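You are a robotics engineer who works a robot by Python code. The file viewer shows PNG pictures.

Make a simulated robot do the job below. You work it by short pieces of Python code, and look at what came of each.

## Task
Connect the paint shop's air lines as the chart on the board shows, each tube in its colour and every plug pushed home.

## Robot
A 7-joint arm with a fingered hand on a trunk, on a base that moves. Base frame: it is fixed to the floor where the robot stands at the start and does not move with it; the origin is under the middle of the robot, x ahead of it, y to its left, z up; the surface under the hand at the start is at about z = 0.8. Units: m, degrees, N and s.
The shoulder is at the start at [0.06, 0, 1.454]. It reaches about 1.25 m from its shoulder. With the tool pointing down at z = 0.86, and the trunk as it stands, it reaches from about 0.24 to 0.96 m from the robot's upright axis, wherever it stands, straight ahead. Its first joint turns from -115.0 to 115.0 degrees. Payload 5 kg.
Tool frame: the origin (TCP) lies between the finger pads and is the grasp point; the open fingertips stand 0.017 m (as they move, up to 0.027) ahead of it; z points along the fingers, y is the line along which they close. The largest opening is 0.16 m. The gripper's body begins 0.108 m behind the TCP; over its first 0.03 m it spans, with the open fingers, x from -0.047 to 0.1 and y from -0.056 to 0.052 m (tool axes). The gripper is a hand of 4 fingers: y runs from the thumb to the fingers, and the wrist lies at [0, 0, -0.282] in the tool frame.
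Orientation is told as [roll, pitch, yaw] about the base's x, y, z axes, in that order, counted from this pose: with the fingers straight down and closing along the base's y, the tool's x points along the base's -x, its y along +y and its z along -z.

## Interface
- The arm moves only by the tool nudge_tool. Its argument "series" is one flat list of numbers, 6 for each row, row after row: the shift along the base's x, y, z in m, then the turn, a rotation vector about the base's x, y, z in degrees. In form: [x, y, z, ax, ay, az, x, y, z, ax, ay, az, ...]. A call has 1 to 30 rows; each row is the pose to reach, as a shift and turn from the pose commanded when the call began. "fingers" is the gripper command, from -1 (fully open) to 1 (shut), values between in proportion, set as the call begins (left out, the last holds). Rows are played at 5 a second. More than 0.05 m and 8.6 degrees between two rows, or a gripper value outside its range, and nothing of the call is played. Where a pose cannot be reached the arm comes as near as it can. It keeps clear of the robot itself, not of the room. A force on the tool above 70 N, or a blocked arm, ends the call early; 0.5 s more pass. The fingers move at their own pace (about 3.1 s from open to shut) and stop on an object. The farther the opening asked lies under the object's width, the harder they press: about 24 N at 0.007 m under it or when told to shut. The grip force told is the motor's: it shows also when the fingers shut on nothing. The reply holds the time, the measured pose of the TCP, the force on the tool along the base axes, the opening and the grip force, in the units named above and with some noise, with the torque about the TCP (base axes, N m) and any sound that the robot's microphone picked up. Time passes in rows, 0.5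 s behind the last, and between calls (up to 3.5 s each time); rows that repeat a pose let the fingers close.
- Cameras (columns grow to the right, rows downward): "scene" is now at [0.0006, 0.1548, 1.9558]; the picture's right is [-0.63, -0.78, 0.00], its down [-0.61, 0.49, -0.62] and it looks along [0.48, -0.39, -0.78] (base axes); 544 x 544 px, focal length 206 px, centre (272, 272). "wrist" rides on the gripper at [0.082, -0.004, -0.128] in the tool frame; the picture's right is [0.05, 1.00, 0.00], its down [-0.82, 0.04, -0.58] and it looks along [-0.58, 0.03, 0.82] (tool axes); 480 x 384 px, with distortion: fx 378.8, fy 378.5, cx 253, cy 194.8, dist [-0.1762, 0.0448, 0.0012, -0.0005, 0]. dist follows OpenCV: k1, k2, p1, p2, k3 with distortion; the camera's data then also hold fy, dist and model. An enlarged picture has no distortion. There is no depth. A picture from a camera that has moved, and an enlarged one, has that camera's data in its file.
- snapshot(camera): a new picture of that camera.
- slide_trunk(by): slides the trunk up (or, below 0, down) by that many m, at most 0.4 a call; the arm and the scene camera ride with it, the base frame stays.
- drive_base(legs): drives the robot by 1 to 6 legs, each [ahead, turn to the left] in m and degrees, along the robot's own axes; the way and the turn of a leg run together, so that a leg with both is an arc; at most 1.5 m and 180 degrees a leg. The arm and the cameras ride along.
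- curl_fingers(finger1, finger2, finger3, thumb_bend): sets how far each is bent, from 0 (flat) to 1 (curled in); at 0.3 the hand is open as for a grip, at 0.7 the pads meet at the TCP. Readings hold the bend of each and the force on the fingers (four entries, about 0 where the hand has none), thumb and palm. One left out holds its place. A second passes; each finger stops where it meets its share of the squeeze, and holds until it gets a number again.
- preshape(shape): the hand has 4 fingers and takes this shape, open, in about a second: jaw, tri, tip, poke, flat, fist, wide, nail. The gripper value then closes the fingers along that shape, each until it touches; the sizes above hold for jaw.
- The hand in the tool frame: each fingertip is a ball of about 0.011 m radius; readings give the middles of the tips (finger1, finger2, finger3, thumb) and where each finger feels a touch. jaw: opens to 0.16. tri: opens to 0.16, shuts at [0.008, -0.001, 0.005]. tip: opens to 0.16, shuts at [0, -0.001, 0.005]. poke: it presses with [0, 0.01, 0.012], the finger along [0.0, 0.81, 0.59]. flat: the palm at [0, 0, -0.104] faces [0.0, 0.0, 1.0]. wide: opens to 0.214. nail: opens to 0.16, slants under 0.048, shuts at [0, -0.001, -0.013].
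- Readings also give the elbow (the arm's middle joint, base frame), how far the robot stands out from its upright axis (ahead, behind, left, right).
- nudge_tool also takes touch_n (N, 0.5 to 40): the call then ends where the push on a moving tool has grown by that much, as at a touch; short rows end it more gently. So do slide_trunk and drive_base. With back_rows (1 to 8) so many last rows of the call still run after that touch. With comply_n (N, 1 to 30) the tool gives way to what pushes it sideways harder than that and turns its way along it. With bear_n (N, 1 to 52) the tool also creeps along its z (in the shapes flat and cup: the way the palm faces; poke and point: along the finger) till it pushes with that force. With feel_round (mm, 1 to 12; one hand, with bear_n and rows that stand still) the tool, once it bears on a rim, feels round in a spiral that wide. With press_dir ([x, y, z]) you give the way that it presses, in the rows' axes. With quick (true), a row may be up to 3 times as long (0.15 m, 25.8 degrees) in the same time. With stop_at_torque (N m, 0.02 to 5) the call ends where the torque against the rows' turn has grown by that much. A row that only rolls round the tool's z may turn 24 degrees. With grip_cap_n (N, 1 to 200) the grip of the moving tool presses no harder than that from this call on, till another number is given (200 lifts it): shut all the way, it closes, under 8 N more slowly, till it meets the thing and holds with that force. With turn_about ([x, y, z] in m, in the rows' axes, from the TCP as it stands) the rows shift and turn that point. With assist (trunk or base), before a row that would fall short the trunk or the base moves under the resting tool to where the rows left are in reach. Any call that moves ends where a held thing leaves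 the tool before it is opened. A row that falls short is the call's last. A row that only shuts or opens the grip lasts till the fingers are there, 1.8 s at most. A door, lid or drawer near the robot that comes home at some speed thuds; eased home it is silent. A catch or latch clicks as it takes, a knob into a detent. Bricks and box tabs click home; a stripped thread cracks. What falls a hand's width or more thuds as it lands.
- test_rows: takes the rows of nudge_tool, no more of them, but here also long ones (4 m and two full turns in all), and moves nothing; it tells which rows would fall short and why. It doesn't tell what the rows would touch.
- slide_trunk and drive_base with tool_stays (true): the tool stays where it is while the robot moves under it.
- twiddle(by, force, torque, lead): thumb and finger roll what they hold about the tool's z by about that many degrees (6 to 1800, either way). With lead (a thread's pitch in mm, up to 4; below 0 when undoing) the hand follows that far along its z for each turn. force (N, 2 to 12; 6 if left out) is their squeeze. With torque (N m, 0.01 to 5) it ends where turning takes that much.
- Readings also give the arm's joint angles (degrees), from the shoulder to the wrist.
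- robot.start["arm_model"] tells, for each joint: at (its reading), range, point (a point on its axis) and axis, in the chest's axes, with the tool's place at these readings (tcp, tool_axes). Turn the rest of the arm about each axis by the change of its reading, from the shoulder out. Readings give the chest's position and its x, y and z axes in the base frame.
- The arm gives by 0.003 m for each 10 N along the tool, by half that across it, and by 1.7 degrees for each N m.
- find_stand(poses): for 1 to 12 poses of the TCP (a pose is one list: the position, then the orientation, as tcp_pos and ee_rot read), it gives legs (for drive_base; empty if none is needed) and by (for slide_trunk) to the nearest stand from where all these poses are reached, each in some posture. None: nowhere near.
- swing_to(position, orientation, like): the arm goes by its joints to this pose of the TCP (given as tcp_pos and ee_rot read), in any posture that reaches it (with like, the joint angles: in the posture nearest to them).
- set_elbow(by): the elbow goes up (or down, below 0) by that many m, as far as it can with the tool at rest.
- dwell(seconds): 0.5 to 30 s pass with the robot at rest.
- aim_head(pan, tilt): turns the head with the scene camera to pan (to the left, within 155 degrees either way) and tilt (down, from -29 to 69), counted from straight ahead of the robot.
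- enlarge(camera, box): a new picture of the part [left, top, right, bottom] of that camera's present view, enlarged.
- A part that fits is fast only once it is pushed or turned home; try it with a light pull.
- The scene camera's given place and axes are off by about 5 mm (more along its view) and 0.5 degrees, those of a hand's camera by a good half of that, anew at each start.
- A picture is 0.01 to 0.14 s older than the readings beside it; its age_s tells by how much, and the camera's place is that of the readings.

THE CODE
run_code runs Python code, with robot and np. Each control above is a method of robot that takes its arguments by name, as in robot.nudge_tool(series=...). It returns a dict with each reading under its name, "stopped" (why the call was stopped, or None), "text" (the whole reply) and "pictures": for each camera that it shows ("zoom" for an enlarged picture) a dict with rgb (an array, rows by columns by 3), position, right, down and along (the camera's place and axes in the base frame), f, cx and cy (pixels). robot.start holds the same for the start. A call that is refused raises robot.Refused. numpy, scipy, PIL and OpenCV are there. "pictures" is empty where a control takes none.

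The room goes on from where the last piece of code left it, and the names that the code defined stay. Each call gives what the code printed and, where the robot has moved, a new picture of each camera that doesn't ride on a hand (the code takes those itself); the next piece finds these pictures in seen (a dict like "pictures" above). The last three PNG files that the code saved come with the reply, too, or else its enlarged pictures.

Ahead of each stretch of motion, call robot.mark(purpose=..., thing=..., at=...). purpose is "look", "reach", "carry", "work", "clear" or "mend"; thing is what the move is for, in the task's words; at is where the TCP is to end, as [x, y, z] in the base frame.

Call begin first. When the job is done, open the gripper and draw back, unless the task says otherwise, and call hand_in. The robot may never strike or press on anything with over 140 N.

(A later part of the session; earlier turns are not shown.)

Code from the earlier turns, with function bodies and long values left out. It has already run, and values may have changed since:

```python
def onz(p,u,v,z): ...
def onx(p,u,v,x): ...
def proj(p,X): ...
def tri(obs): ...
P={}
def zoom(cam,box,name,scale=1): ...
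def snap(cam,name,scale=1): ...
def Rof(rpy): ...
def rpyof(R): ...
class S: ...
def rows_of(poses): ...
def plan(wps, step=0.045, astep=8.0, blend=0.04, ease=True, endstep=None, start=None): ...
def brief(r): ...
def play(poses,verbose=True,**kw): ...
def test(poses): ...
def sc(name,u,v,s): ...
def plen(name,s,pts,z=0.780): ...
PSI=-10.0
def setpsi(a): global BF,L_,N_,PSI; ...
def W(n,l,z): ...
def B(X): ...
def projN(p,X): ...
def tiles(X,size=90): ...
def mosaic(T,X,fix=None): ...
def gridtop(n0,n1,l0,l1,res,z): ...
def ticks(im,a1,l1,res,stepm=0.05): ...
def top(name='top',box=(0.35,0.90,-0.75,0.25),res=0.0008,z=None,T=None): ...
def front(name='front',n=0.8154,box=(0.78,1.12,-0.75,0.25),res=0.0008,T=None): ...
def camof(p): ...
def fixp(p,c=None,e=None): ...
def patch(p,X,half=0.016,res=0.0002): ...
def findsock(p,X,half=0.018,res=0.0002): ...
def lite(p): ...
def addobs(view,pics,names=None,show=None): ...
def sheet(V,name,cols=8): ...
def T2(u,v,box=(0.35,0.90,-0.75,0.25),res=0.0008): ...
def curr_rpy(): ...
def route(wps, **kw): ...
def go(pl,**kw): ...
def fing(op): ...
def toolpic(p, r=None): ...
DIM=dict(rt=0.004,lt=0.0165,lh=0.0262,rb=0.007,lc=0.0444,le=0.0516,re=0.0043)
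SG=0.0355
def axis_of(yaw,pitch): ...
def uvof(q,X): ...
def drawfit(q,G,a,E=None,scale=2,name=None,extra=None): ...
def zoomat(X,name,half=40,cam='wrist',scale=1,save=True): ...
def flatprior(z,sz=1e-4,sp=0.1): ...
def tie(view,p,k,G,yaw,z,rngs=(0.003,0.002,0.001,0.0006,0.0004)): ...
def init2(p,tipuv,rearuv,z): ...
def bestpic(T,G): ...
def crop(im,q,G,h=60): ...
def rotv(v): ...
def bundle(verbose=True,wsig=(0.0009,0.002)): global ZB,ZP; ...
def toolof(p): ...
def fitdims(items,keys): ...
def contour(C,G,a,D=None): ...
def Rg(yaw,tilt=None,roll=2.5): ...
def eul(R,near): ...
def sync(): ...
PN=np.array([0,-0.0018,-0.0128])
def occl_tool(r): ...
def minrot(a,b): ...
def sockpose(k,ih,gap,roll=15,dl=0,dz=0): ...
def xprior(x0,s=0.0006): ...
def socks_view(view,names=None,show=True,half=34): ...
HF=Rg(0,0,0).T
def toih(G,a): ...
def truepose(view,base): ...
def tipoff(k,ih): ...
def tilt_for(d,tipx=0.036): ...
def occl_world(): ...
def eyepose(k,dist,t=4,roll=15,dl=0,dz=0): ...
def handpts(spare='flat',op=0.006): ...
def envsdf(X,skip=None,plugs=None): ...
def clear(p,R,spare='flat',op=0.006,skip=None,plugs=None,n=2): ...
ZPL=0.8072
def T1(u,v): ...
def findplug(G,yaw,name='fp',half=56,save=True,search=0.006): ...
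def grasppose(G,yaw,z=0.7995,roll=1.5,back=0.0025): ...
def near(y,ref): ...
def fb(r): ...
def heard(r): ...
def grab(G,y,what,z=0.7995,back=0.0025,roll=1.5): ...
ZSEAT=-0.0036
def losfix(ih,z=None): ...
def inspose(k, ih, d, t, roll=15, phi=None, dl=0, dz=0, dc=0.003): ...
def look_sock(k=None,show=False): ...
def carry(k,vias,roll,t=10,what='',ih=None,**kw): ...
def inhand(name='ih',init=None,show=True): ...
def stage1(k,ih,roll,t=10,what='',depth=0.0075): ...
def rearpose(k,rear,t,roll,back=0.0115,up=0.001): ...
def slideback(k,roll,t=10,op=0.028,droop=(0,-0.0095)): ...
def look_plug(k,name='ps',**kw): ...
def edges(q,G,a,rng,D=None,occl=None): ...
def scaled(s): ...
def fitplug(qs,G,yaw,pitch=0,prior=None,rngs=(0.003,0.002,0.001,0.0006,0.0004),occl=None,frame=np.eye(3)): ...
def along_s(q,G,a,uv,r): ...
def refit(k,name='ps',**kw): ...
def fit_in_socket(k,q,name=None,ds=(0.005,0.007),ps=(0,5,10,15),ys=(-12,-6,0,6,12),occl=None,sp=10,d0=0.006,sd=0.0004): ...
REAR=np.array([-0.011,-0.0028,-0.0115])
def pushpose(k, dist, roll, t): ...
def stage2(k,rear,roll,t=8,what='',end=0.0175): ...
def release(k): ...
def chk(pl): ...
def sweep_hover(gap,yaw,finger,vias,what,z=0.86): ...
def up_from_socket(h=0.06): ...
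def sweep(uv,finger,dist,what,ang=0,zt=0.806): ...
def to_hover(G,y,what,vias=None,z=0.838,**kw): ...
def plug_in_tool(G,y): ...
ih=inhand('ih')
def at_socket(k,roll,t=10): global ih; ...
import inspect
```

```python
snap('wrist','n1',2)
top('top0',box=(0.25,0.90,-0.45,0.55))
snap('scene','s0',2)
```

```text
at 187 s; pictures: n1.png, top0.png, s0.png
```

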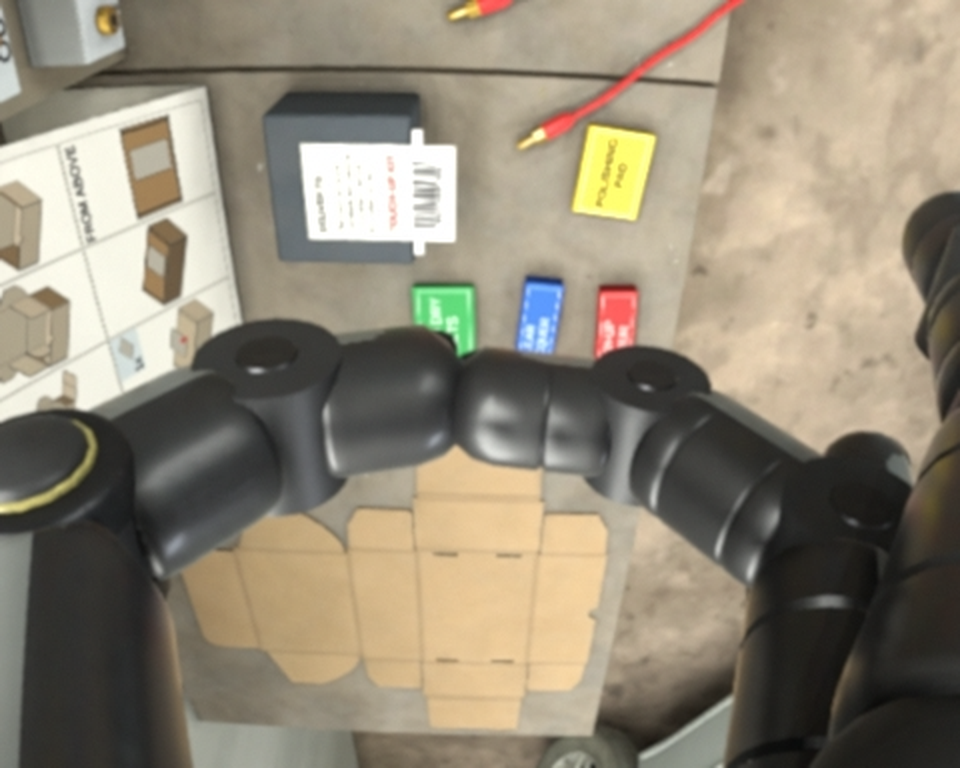

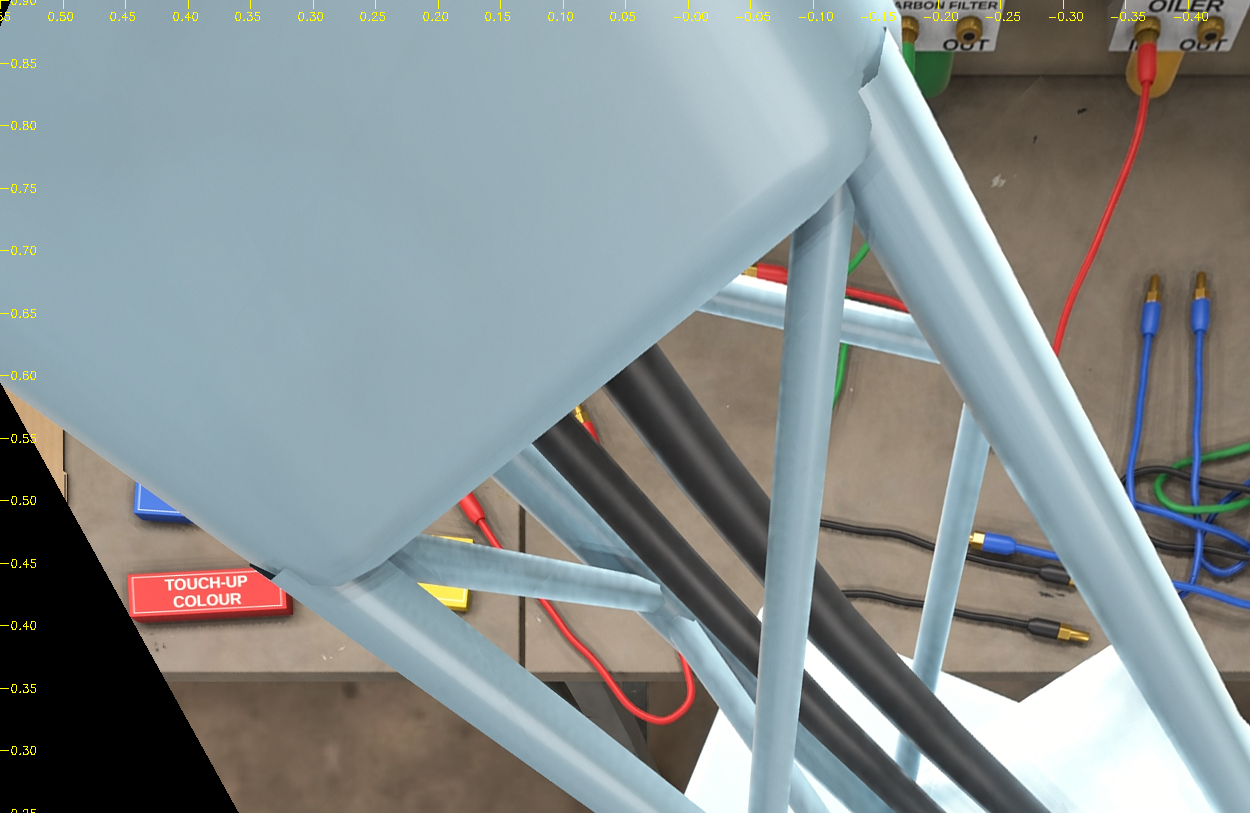

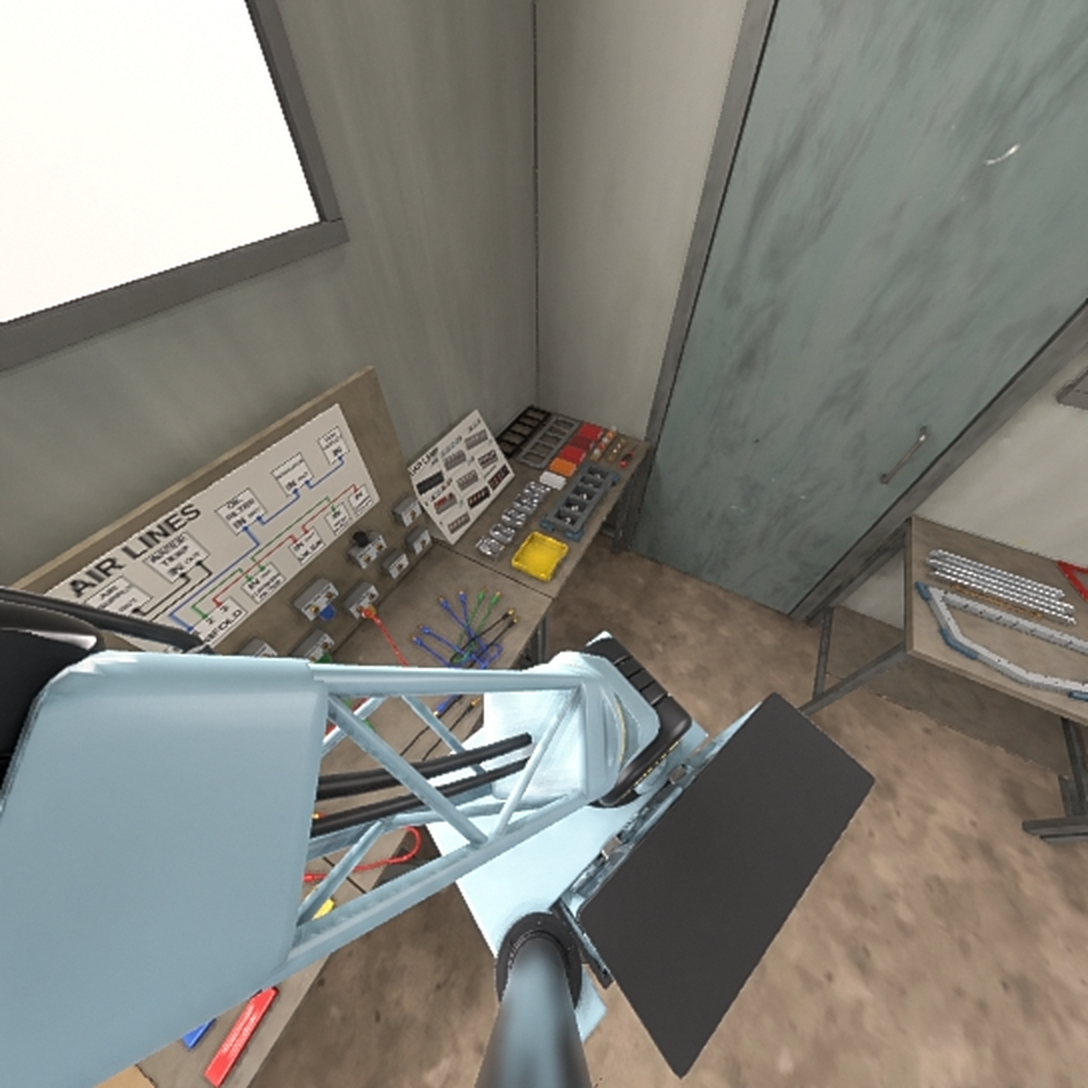

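```python
base=sync()
GX,yX=init2(base,(517/2,148/2),(575/2,115/2),ZPL)
GY,yY=init2(base,(449/2,16/2),(513/2,0/2),ZPL)
print(B(GX),yX-PSI,B(GY),yY-PSI)
GX,yX,s=findplug(GX,yX,name='fx',half=32)
zoom('wrist',[200,0,300,80],'n2',2)
for uv in [(588,125),(655,131),(640,220),(572,213),(420,95),(420,262),(457,145),(457,242)]:
    print(uv,B(onz(fixp(base),uv[0]/2,uv[1]/2,0.81)).round(3))
```

```text
[0.4954 0.1743 0.8072] 32.96280873670252 [0.549  0.0821 0.8072] 15.566886129177465
plug [0.4964 0.175  0.8071] yaw 32.1 pitch -2.8 inl 0.97 score 58
(588, 125) [0.471 0.172 0.81 ]
(655, 131) [0.415 0.174 0.81 ]
(640, 220) [0.418 0.253 0.81 ]
(572, 213) [0.477 0.249 0.81 ]
(420, 95) [0.606 0.153 0.81 ]
(420, 262) [0.608 0.3   0.81 ]
(457, 145) [0.576 0.193 0.81 ]
(457, 242) [0.575 0.28  0.81 ]
at 187 s; pictures: fx.png, n2.png
```

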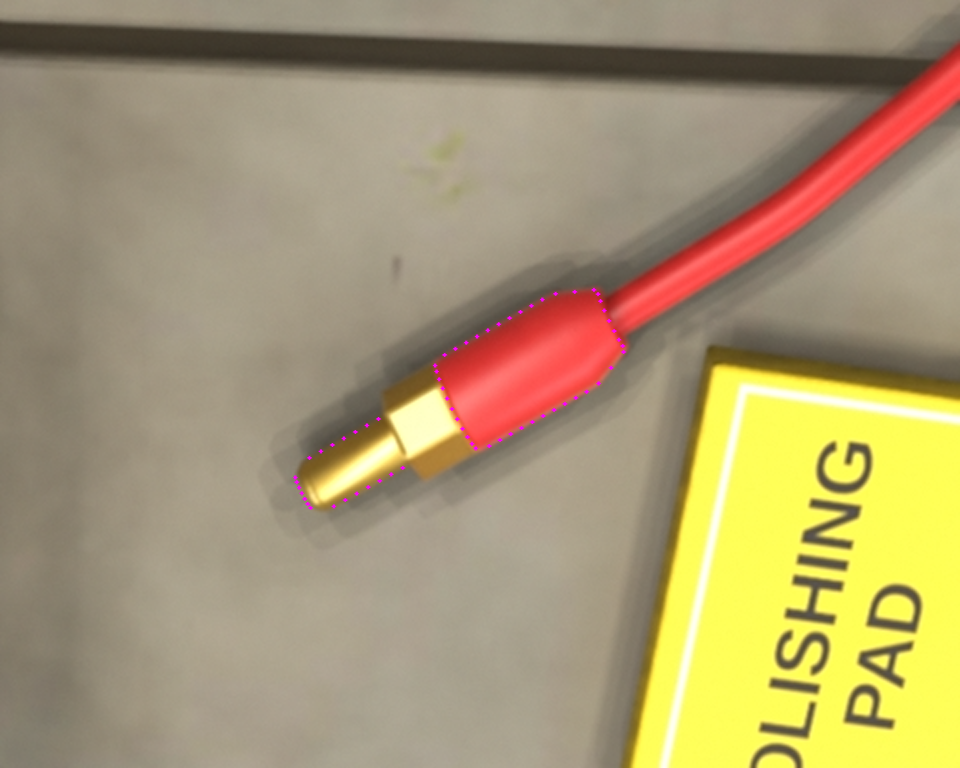

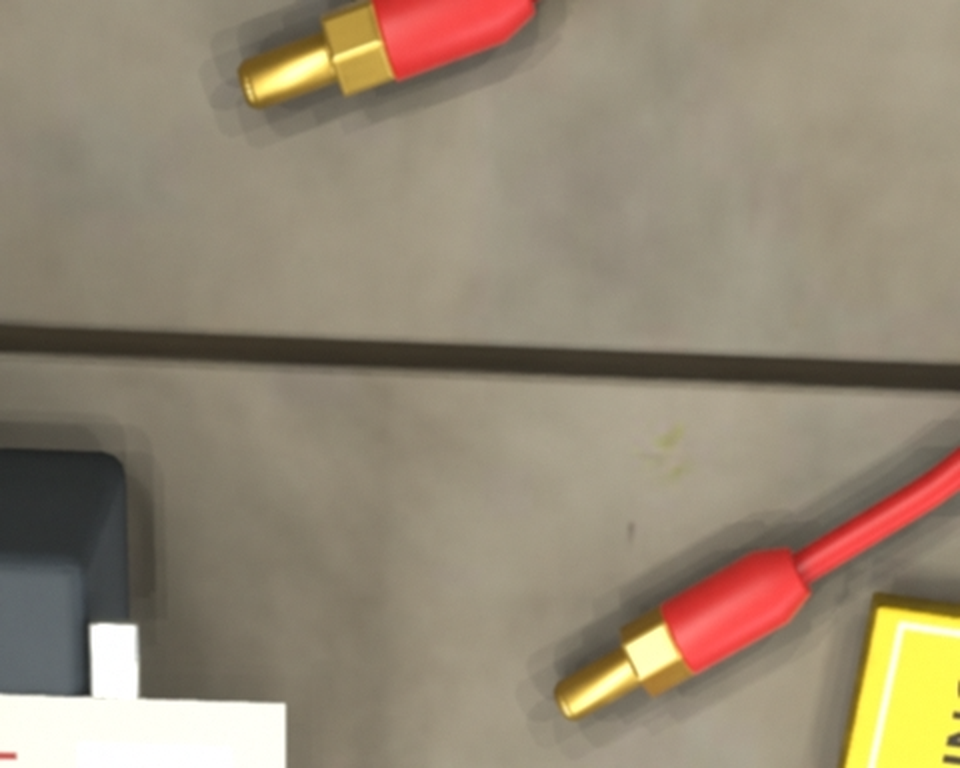

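```python
yY=17+PSI
y=near(yY,curr_rpy()[2]); p,e=grasppose(GY,y,0.845)
robot.mark(purpose='mend',thing='dropped red tube: reach for its plug',at=[float(x) for x in grasppose(GY,y)[0]])
pl=route([(p+[0,0,0.06],e),(p,e)],step=0.045,astep=8.3,blend=0.03)
if chk(pl):
    r=go(pl,fingers=fing(0.025),verbose=False); print(r['text']); sync(); snap('wrist','n1',2)
    GY,yY,s=findplug(GY,yY,search=0.008)
```

```text
clock: 190.1
tcp_pos: [0.551, -0.0072, 0.8453]
ee_rot: [1.3, -0.4, 7.7]
force: [-0.6, 0.4, 0.1]
moment: [-0.02, -0.01, -0.03]
opening: 0.025
finger_force: 0.0
shape: nail
bend: [0.01, 0.69, 0.01, 0.54]
finger forces: [0.0, 0.0, 0.0, 0.1, 0.1, 0.0]
fingertips: [[0.0294, 0.1247, -0.0147], [-0.0001, 0.0238, -0.0112], [-0.0301, 0.125, -0.0146], [0.0, -0.0263, -0.0144]]
joint angles: [-73.3, 73.4, -21.0, 102.9, -99.8, -21.5, 38.7]
elbow: [0.3919, 0.0664, 1.5556]
joints allow a turn about the tool's z of: [130.0, -260.0]
trunk travel left (down, up): [-0.806, 0.184]
robot x, y, heading: [-0.0346, -0.2177, -31.9]
stands out: [0.459, 0.31, 0.619, 0.35]
chest position: [-0.0344, -0.2148, 1.4508]
chest axes: [[0.8513, -0.5246, 0.0], [0.5246, 0.8513, -0.0003], [0.0002, 0.0003, 1.0]]
head pan, tilt: [-38.8, 51.6]
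plug [0.5503 0.0807 0.8073] yaw 20.0 pitch -1.2 inl 0.98 score 59
at 190 s; pictures: scene, n1.png, fp.png
```

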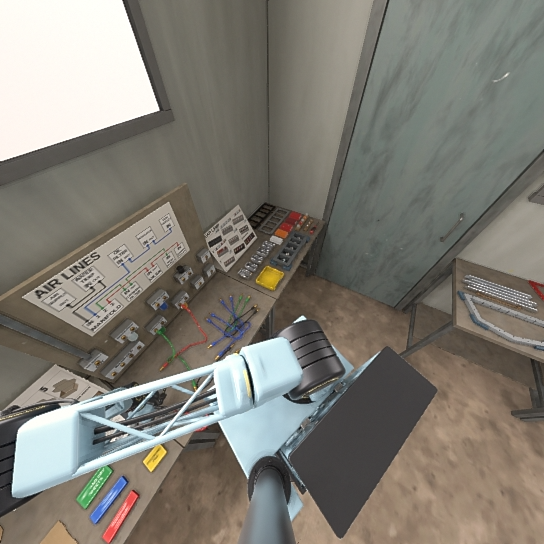

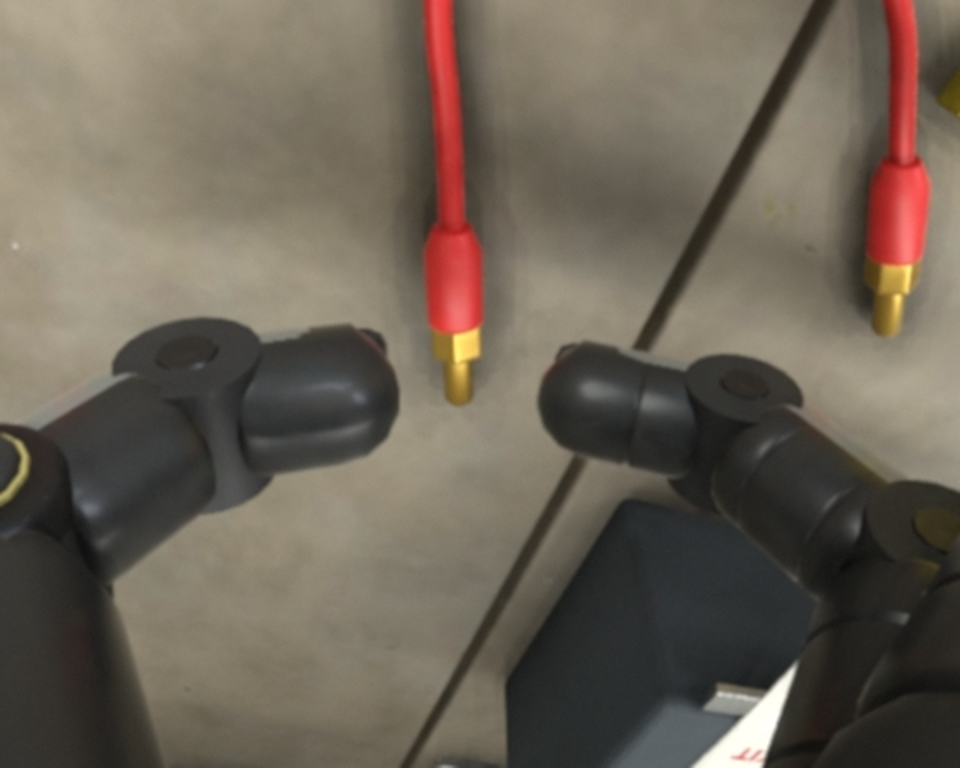

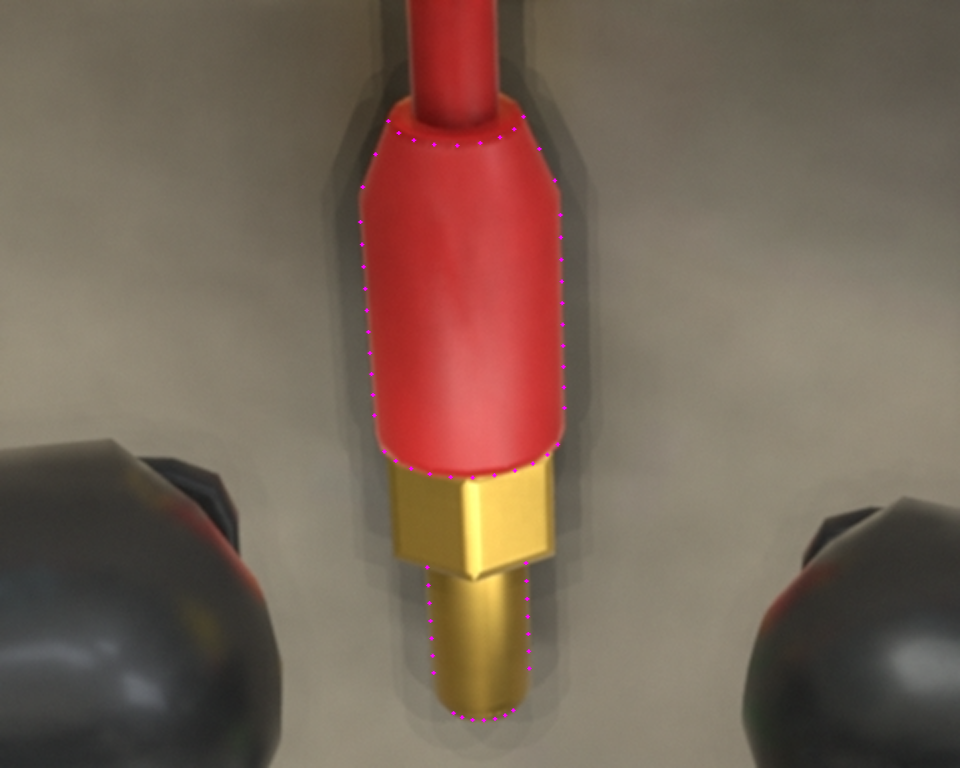

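```python
def grab(G,y,what,z=0.7995,back=0.0025,roll=1.5,purpose='reach',f=1,**kw):
    y=near(y,curr_rpy()[2]); p,e=grasppose(G,y,z,roll,back); R=Rof(e)
    robot.mark(purpose=purpose,thing=what,at=[float(x) for x in p])
    h=S.p[2]-p[2]
    pl=route([(p+[0,0,min(0.018,h*0.6)],e),(p+[0,0,0.002],e)],step=0.009,blend=0.004)+[(p,R)]
    r=go(pl,touch_n=7,verbose=False); print(fb(r))
    if r['stopped']: return r
    r=play([(p,R)],fingers=f,verbose=False,**kw); print(fb(r),r['fingertips']); return r
r=grab(GY,yY,'dropped red tube: grip its plug',purpose='mend')
snap('wrist','n1',2)
ih=inhand('ih')
```

```text
{'stopped': None, 'tcp_pos': [0.5502, -0.009, 0.8008], 'force': [1.4, -0.5, 0.5], 'opening': 0.025, 'finger_force': 0.2, 'finger forces': [0.5, 0.0, 0.0, 0.1, 0.0, 0.0], 'bend': [0.01, 0.69, 0.01, 0.54], 'touch': [[0.0351, 0.1269, -0.0067], None, None, None]}
{'stopped': None, 'tcp_pos': [0.5509, -0.011, 0.8007], 'force': [-0.1, -0.1, 0.8], 'opening': 0.0069, 'finger_force': 23.7, 'finger forces': [0.1, 12.4, 0.0, 0.0, 12.3, 0.1], 'bend': [0.05, 0.74, 0.05, 0.59], 'touch': [None, [0.0002, 0.0041, -0.0106], None, [-0.0007, -0.0076, -0.011]]} [[0.0299, 0.1206, -0.0113], [-0.0006, 0.0121, -0.0131], [-0.0297, 0.1201, -0.0111], [-0.0001, -0.0171, -0.0142]]
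in hand G [-7.5 -2.5 -3.7] yaw 0.2 pitch 0.9 inl 0.74 score 25
at 194 s; pictures: scene, n1.png, ih.png
```

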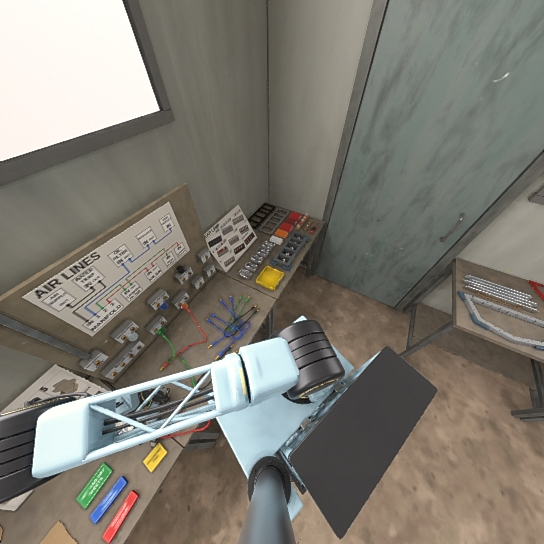

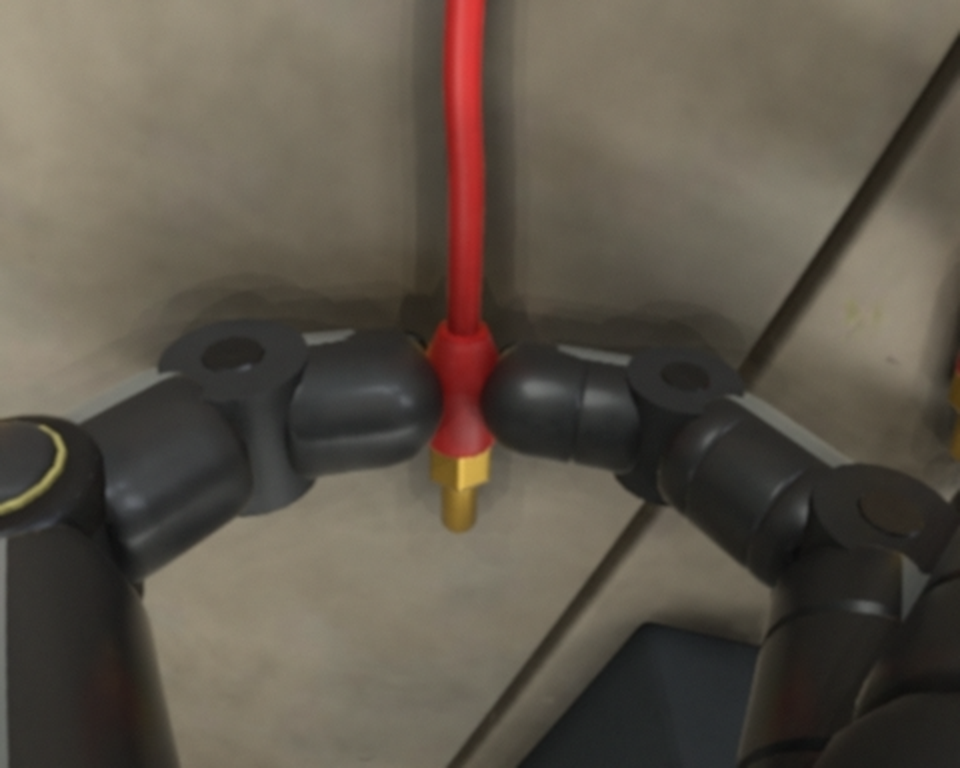

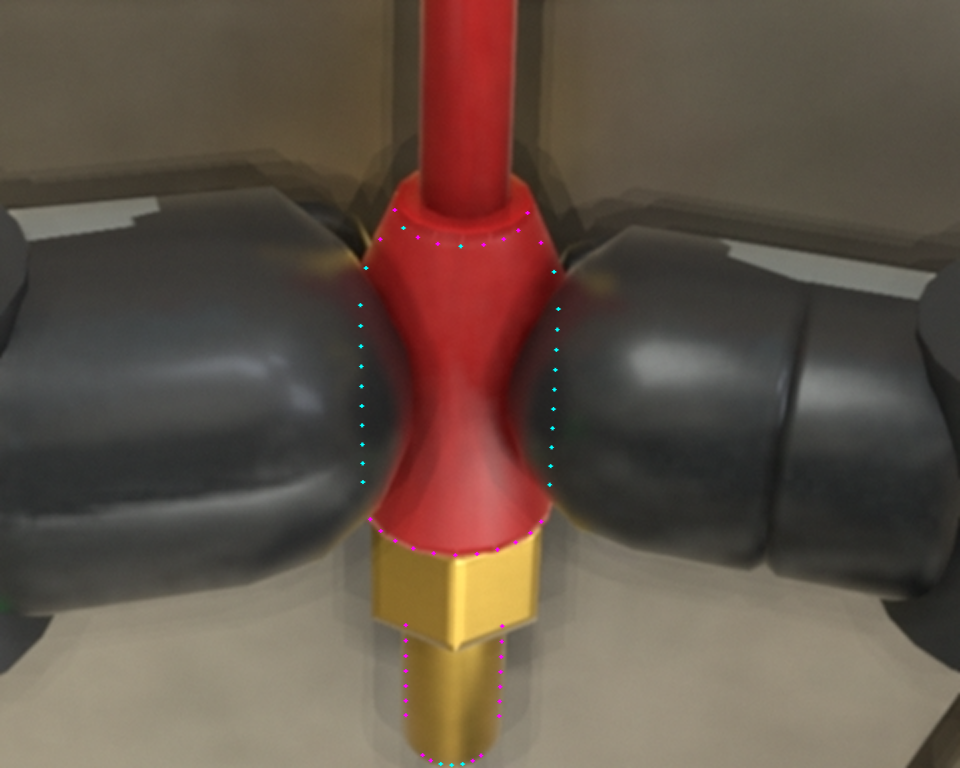

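```python
ih=(np.array([-0.0045,-0.0024,ZSEAT]),0.0,0.6)
def lift(h=0.03):
    e=curr_rpy(); return [(S.p+[0,0,h],e)]
robot.mark(purpose='carry',thing='red tube: plug to oiler OUT',at=[float(x) for x in inspose('OIL_OUT',ih,-0.011,10,26)[0]])
e=curr_rpy()
r=play([(S.p+[0,0,z],S.R) for z in (0.004,0.012,0.025)],verbose=False); print(fb(r))
if r['opening']>0.0045:
    r=carry('OIL_OUT',[(W(.55,.06,0.93),[0,0,8]),(W(.57,-.05,1.04),[3,0,8]),(W(.60,-.20,1.05),[8,-2,5]),(W(.65,-.35,0.98),[18,-6,-5])],26,what='red tube: plug to oiler OUT',ih=ih,step=0.035)
    print(fb(r))
    at_socket('OIL_OUT',26); top('top1')
```

```text
{'stopped': None, 'tcp_pos': [0.5508, -0.0107, 0.8283], 'force': [0.0, 0.1, -0.6], 'opening': 0.0055, 'finger_force': 24.0, 'finger forces': [0.0, 19.1, 0.1, 0.0, 19.0, 0.0], 'bend': [0.23, 0.74, 0.27, 0.87], 'touch': [None, [0.0, 0.0038, -0.0112], None, [-0.0003, -0.0082, -0.0113]]}
22 {'stopped': None, 'clock': 199.7, 'tcp_pos': [0.6691, -0.4982, 0.9047], 'ee_rot': [26.7, -8.4, -13.4], 'force': [0.7, 0.6, -0.4], 'moment': [0.04, -0.01, -0.03], 'opening': 0.0056, 'finger_force': 24.9, 'joint angles': [-17.6, 75.2, -25.0, 87.7, -99.4, -52.6, 9.9]}
{'stopped': None, 'tcp_pos': [0.6691, -0.4982, 0.9047], 'force': [0.7, 0.6, -0.4], 'opening': 0.0056, 'finger_force': 24.9, 'finger forces': [0.0, 19.8, 0.0, 0.1, 18.6, 0.0], 'bend': [0.26, 0.74, 0.26, 0.87], 'touch': [None, [0.0016, 0.0036, -0.0082], None, [0.0006, -0.0083, -0.0115]]}
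w016 ['OIL_OUT'] [-0.3  0.9 -0.4]
in hand G [-7.3 -1.9 -3.7] yaw -0.9 pitch 0.8 inl 0.81 score 25
tip from mouth (n,l,z) mm [-9.7 -2.3 -1.7] plug yaw -5.1 pitch 8.7
bossREG_IN 10 plugOIL_IN 10
at 200 s; pictures: scene, n1.png, top1.png
```

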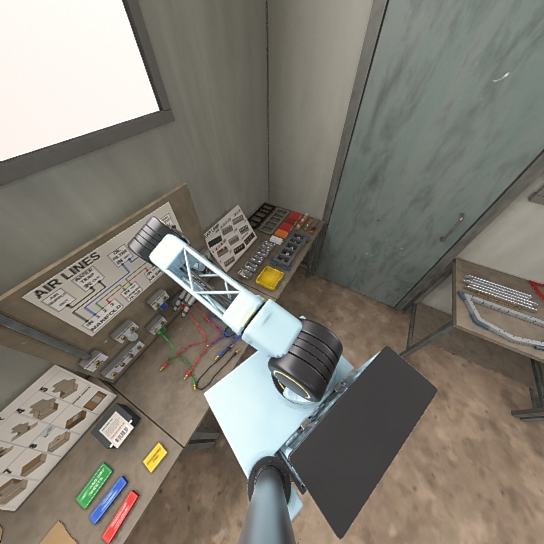

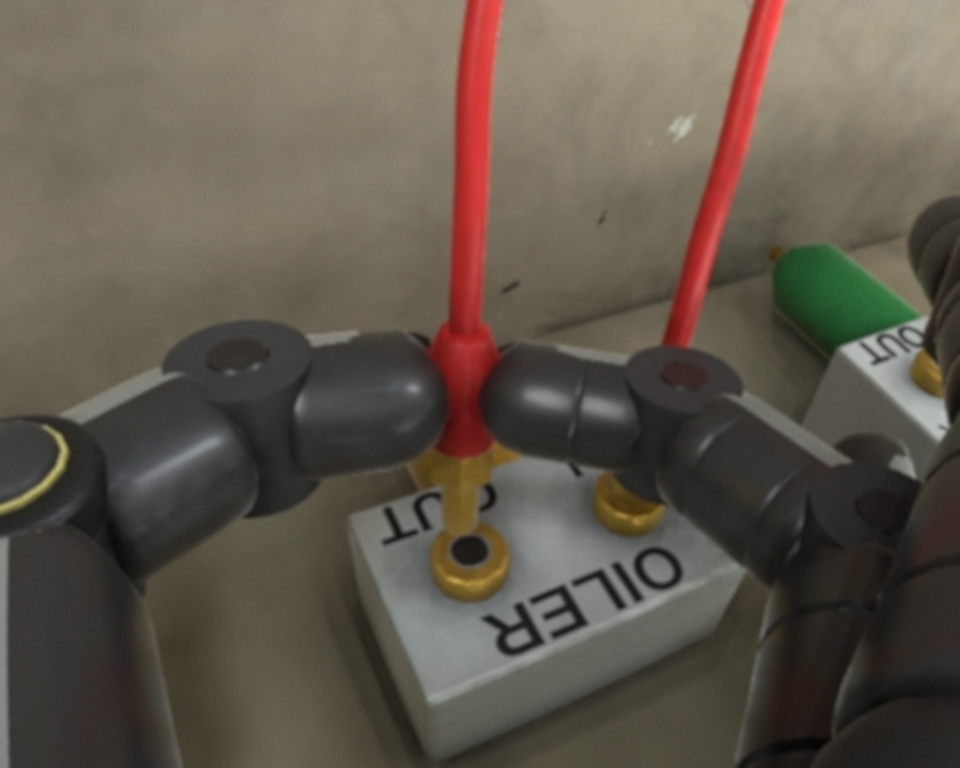

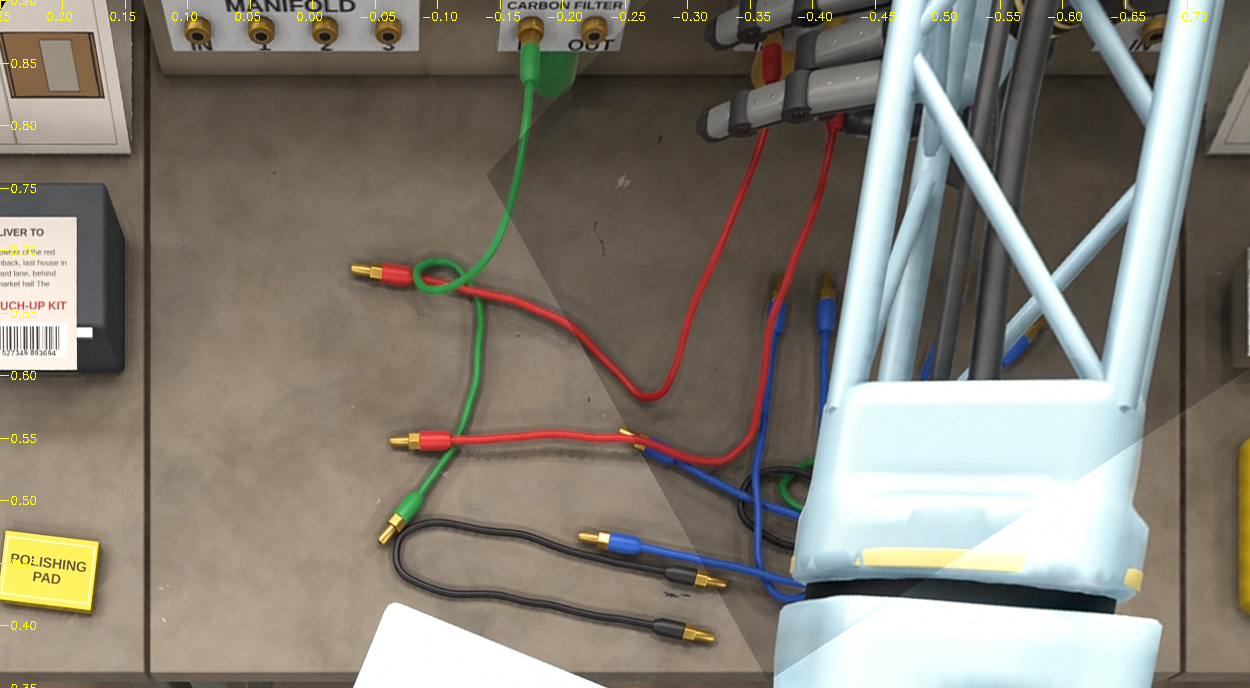

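```python
def stage1(k,ih,roll,t=10,what='',depth=0.0125,touch=11):
    robot.mark(purpose='work',thing=what,at=[float(x) for x in inspose(k,ih,depth,t,roll)[0]])
    ds=[d for d in np.array([-8,-5,-2.5,-0.5,1.5,3.5,5.5,7.5,9.5,11.0])/1000 if d<depth-0.0005]+[depth]
    pl=[inspose(k,ih,d,t,roll) for d in ds]
    r=play(pl,touch_n=touch,verbose=False); print(fb(r)); heard(r); return r
ih=inhand('ih',init=ih)
r=stage1('OIL_OUT',ih,26,what='red tube: plug into oiler OUT')
look_sock(); ih1=inhand('ih1',init=ih); tipoff('OIL_OUT',ih1)
zoom('wrist',[140,160,330,312],'n2',2)
```

```text
in hand G [-7.3 -1.9 -3.7] yaw -0.8 pitch 0.9 inl 0.82 score 25
{'stopped': "stopped in row 11: the force on the tool changed by as much as was asked; the commanded pose now lies on the row's line, as far along as the tool got", 'tcp_pos': [0.6848, -0.4989, 0.9061], 'force': [-3.1, 0.8, -0.9], 'opening': 0.0052, 'finger_force': 23.7, 'finger forces': [0.0, 19.1, 0.0, 0.0, 18.8, 0.1], 'bend': [0.26, 0.74, 0.26, 0.87], 'touch': [None, [0.0013, 0.0037, -0.0085], None, [0.0005, -0.0076, -0.0111]]}
w017 [] [0. 0. 0.]
in hand G [-7.  -2.6 -3.7] yaw 0.7 pitch 1.0 inl 0.76 score 26
tip from mouth (n,l,z) mm [5.3 2.1 0. ] plug yaw -3.2 pitch 10.1
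at 202 s; pictures: scene, ih.png, ih1.png, n2.png
```

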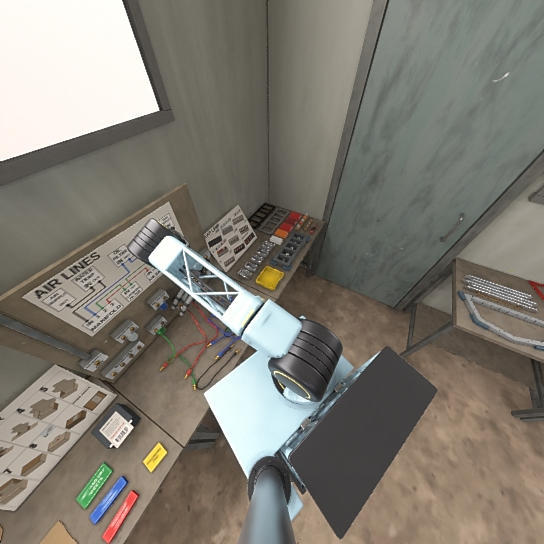

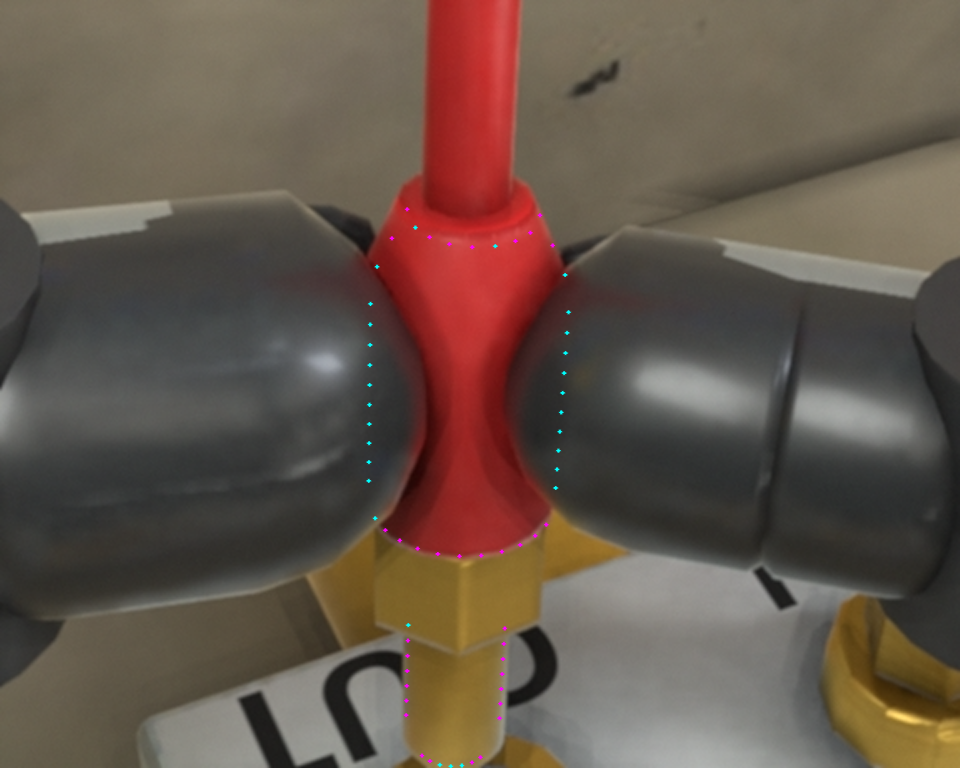

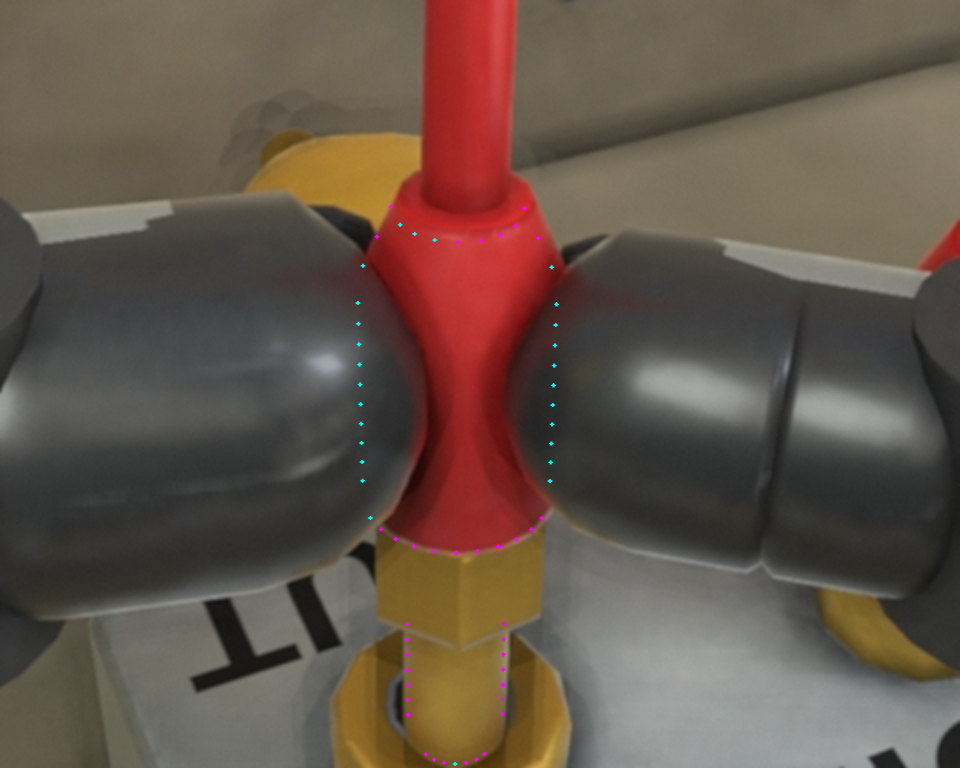

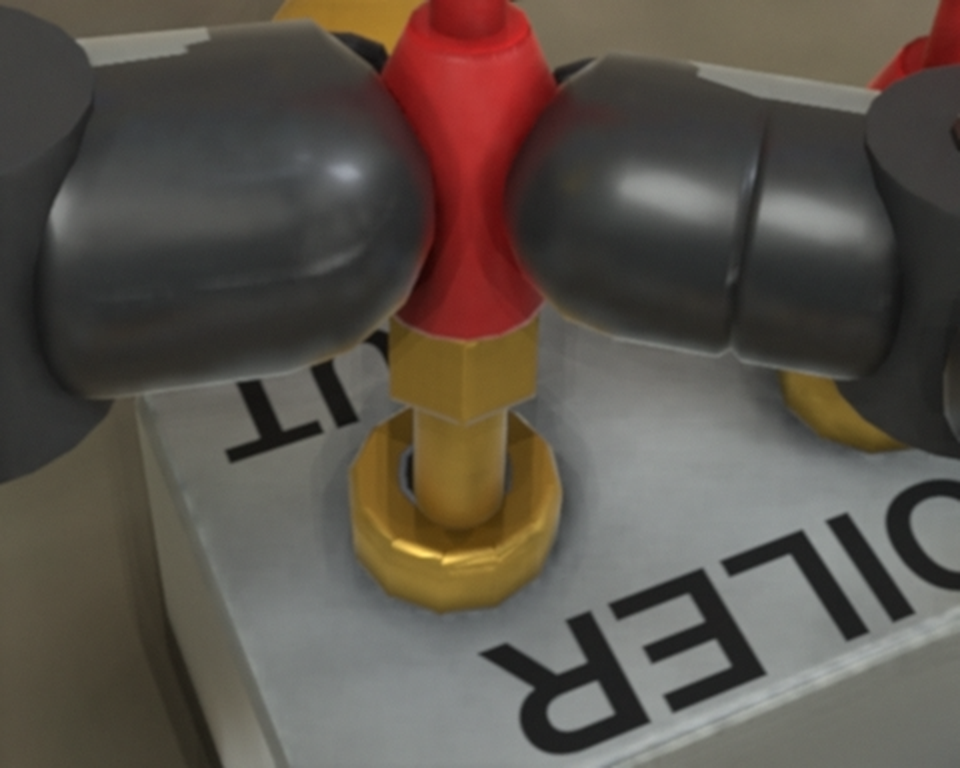

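```python
def inhand(name='ih',init=None,show=True,z0=None,sz=0.0015,x0=None,sx=0.0004):
    p=robot.enlarge(camera='wrist',box=[150,136,320,272])['pictures']['zoom']; P[name]=p; q=toolpic(p); oc=occl_tool(S.last); best=None
    z0=(init[0][2] if init else -0.005) if z0 is None else z0
    pri=lambda g,y,pp:[(g[2]-z0)/sz,(pp-0.6)/0.4]+([(g[0]-x0)/sx] if x0 is not None else [])
    starts=[init] if init else []
    starts+=[(np.array([x,-0.0024,z]),0,0.6) for x,z in((-0.0055,-0.0063),(-0.0035,-0.0063),(-0.002,-0.005),(-0.004,-0.004),(0,-0.004))]
    for G0,y0,p0 in starts:
        f=fitplug([q],G0,y0,p0,prior=pri,occl=oc,frame=HF,rngs=(0.0015,0.001,0.0006,0.0004)); s=f[4][0][2].sum()*f[3]
        if best is None or s>best[0]: best=(s,f,S.rs)
    G,y,pp,inl,E=best[1]; print('in hand G',(G*1000).round(1),'yaw %.1f pitch %.1f inl %.2f score %.0f scale %.3f'%(y,pp,inl,best[0],best[2]))
    if show: drawfit(q,G,HF@axis_of(y,pp),E[0],2,name)
    S.ihq=(inl,best[0]); return G,y,pp
for z0 in(-0.0037,-0.005,-0.0063,-0.0075): ih1=inhand('ih1',z0=z0,sz=0.0001,show=False); tipoff('OIL_OUT',ih1)
ih1=inhand('ih1',z0=-0.005,sz=0.003); tipoff('OIL_OUT',ih1)
```

```text
in hand G [-6.6 -2.4 -3.8] yaw 0.4 pitch 1.4 inl 0.82 score 28 scale 1.022
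tip from mouth (n,l,z) mm [4.9 1.9 0.2] plug yaw -3.7 pitch 10.3
in hand G [-5.5 -2.2 -5. ] yaw 0.0 pitch 1.1 inl 0.84 score 29 scale 1.020
tip from mouth (n,l,z) mm [3.6 1.5 1. ] plug yaw -3.9 pitch 9.9
in hand G [-4.5 -2.2 -6.3] yaw -0.0 pitch 0.5 inl 0.89 score 30 scale 1.009
tip from mouth (n,l,z) mm [2.5 1.2 1.7] plug yaw -3.7 pitch 9.3
in hand G [-3.6 -2.2 -7.5] yaw -0.1 pitch -0.1 inl 0.87 score 30 scale 0.997
tip from mouth (n,l,z) mm [1.5 0.9 2.2] plug yaw -3.4 pitch 8.8
in hand G [-4.3 -2.2 -6.7] yaw -0.0 pitch 0.3 inl 0.85 score 29 scale 1.005
tip from mouth (n,l,z) mm [2.2 1.1 1.8] plug yaw -3.6 pitch 9.2
at 202 s; pictures: ih1.png
```

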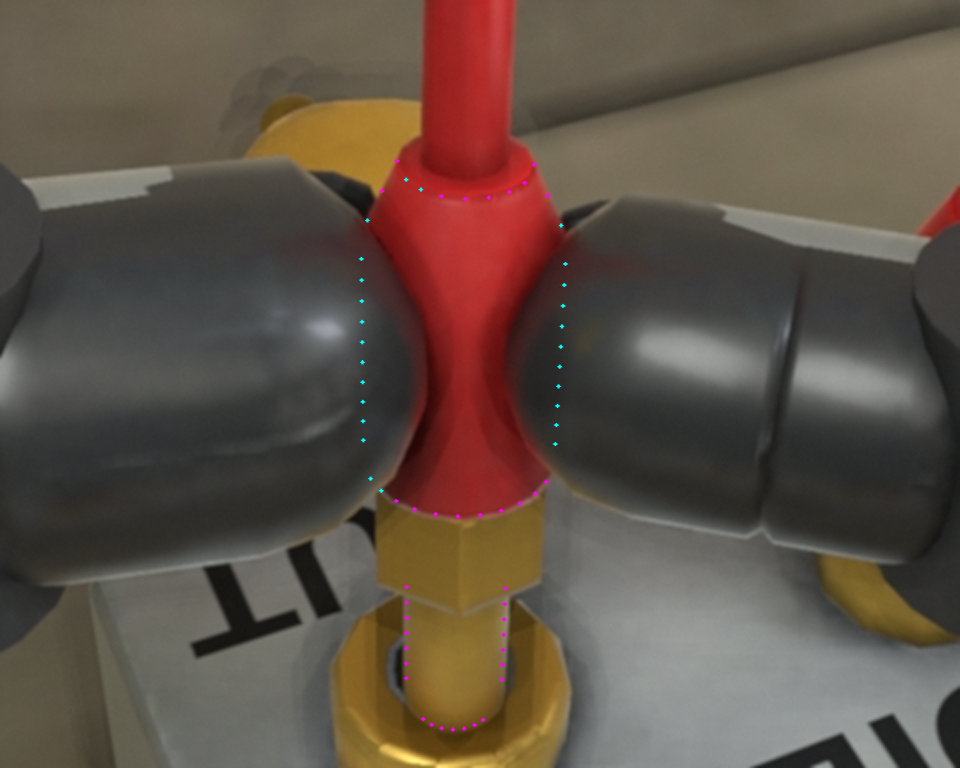

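```python
ih=ih1
def stage1(k,ih,roll,t=10,what='',depth=0.0125,touch=11,d0=-0.0085,**kw):
    robot.mark(purpose='work',thing=what,at=[float(x) for x in inspose(k,ih,depth,t,roll)[0]])
    ds=[d for d in np.array([-8,-5,-2.5,-0.5,1.5,3.5,5.5,7.5,9.5,11.0])/1000 if d0<d<depth-0.0005]+[depth]
    pl=[inspose(k,ih,d,t,roll,**kw) for d in ds]
    r=play(pl,touch_n=touch,verbose=False); print(fb(r)); heard(r); return r
r=stage1('OIL_OUT',ih,26,what='red tube: plug into oiler OUT',d0=0.001)
look_sock(); ih1=inhand('ih1',init=ih,sz=0.001); tipoff('OIL_OUT',ih1)
zoom('wrist',[140,160,330,312],'n2',2)
```

```text
{'stopped': "stopped in row 5: the force on the tool changed by as much as was asked; the commanded pose now lies on the row's line, as far along as the tool got", 'tcp_pos': [0.6855, -0.4991, 0.9045], 'force': [-1.4, 0.9, -1.2], 'opening': 0.0046, 'finger_force': 23.6, 'finger forces': [0.0, 18.3, 0.0, 0.1, 19.1, 0.0], 'bend': [0.26, 0.74, 0.26, 0.87], 'touch': [None, [-0.0001, 0.0051, -0.0079], None, [0.0008, -0.0066, -0.0103]]}
w018 [] [0. 0. 0.]
in hand G [-3.2 -2.2 -7.1] yaw 0.2 pitch 0.5 inl 0.85 score 30 scale 1.002
tip from mouth (n,l,z) mm [ 2.4 -0.   0.4] plug yaw -4.0 pitch 9.0
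at 204 s; pictures: scene, ih1.png, n2.png
```

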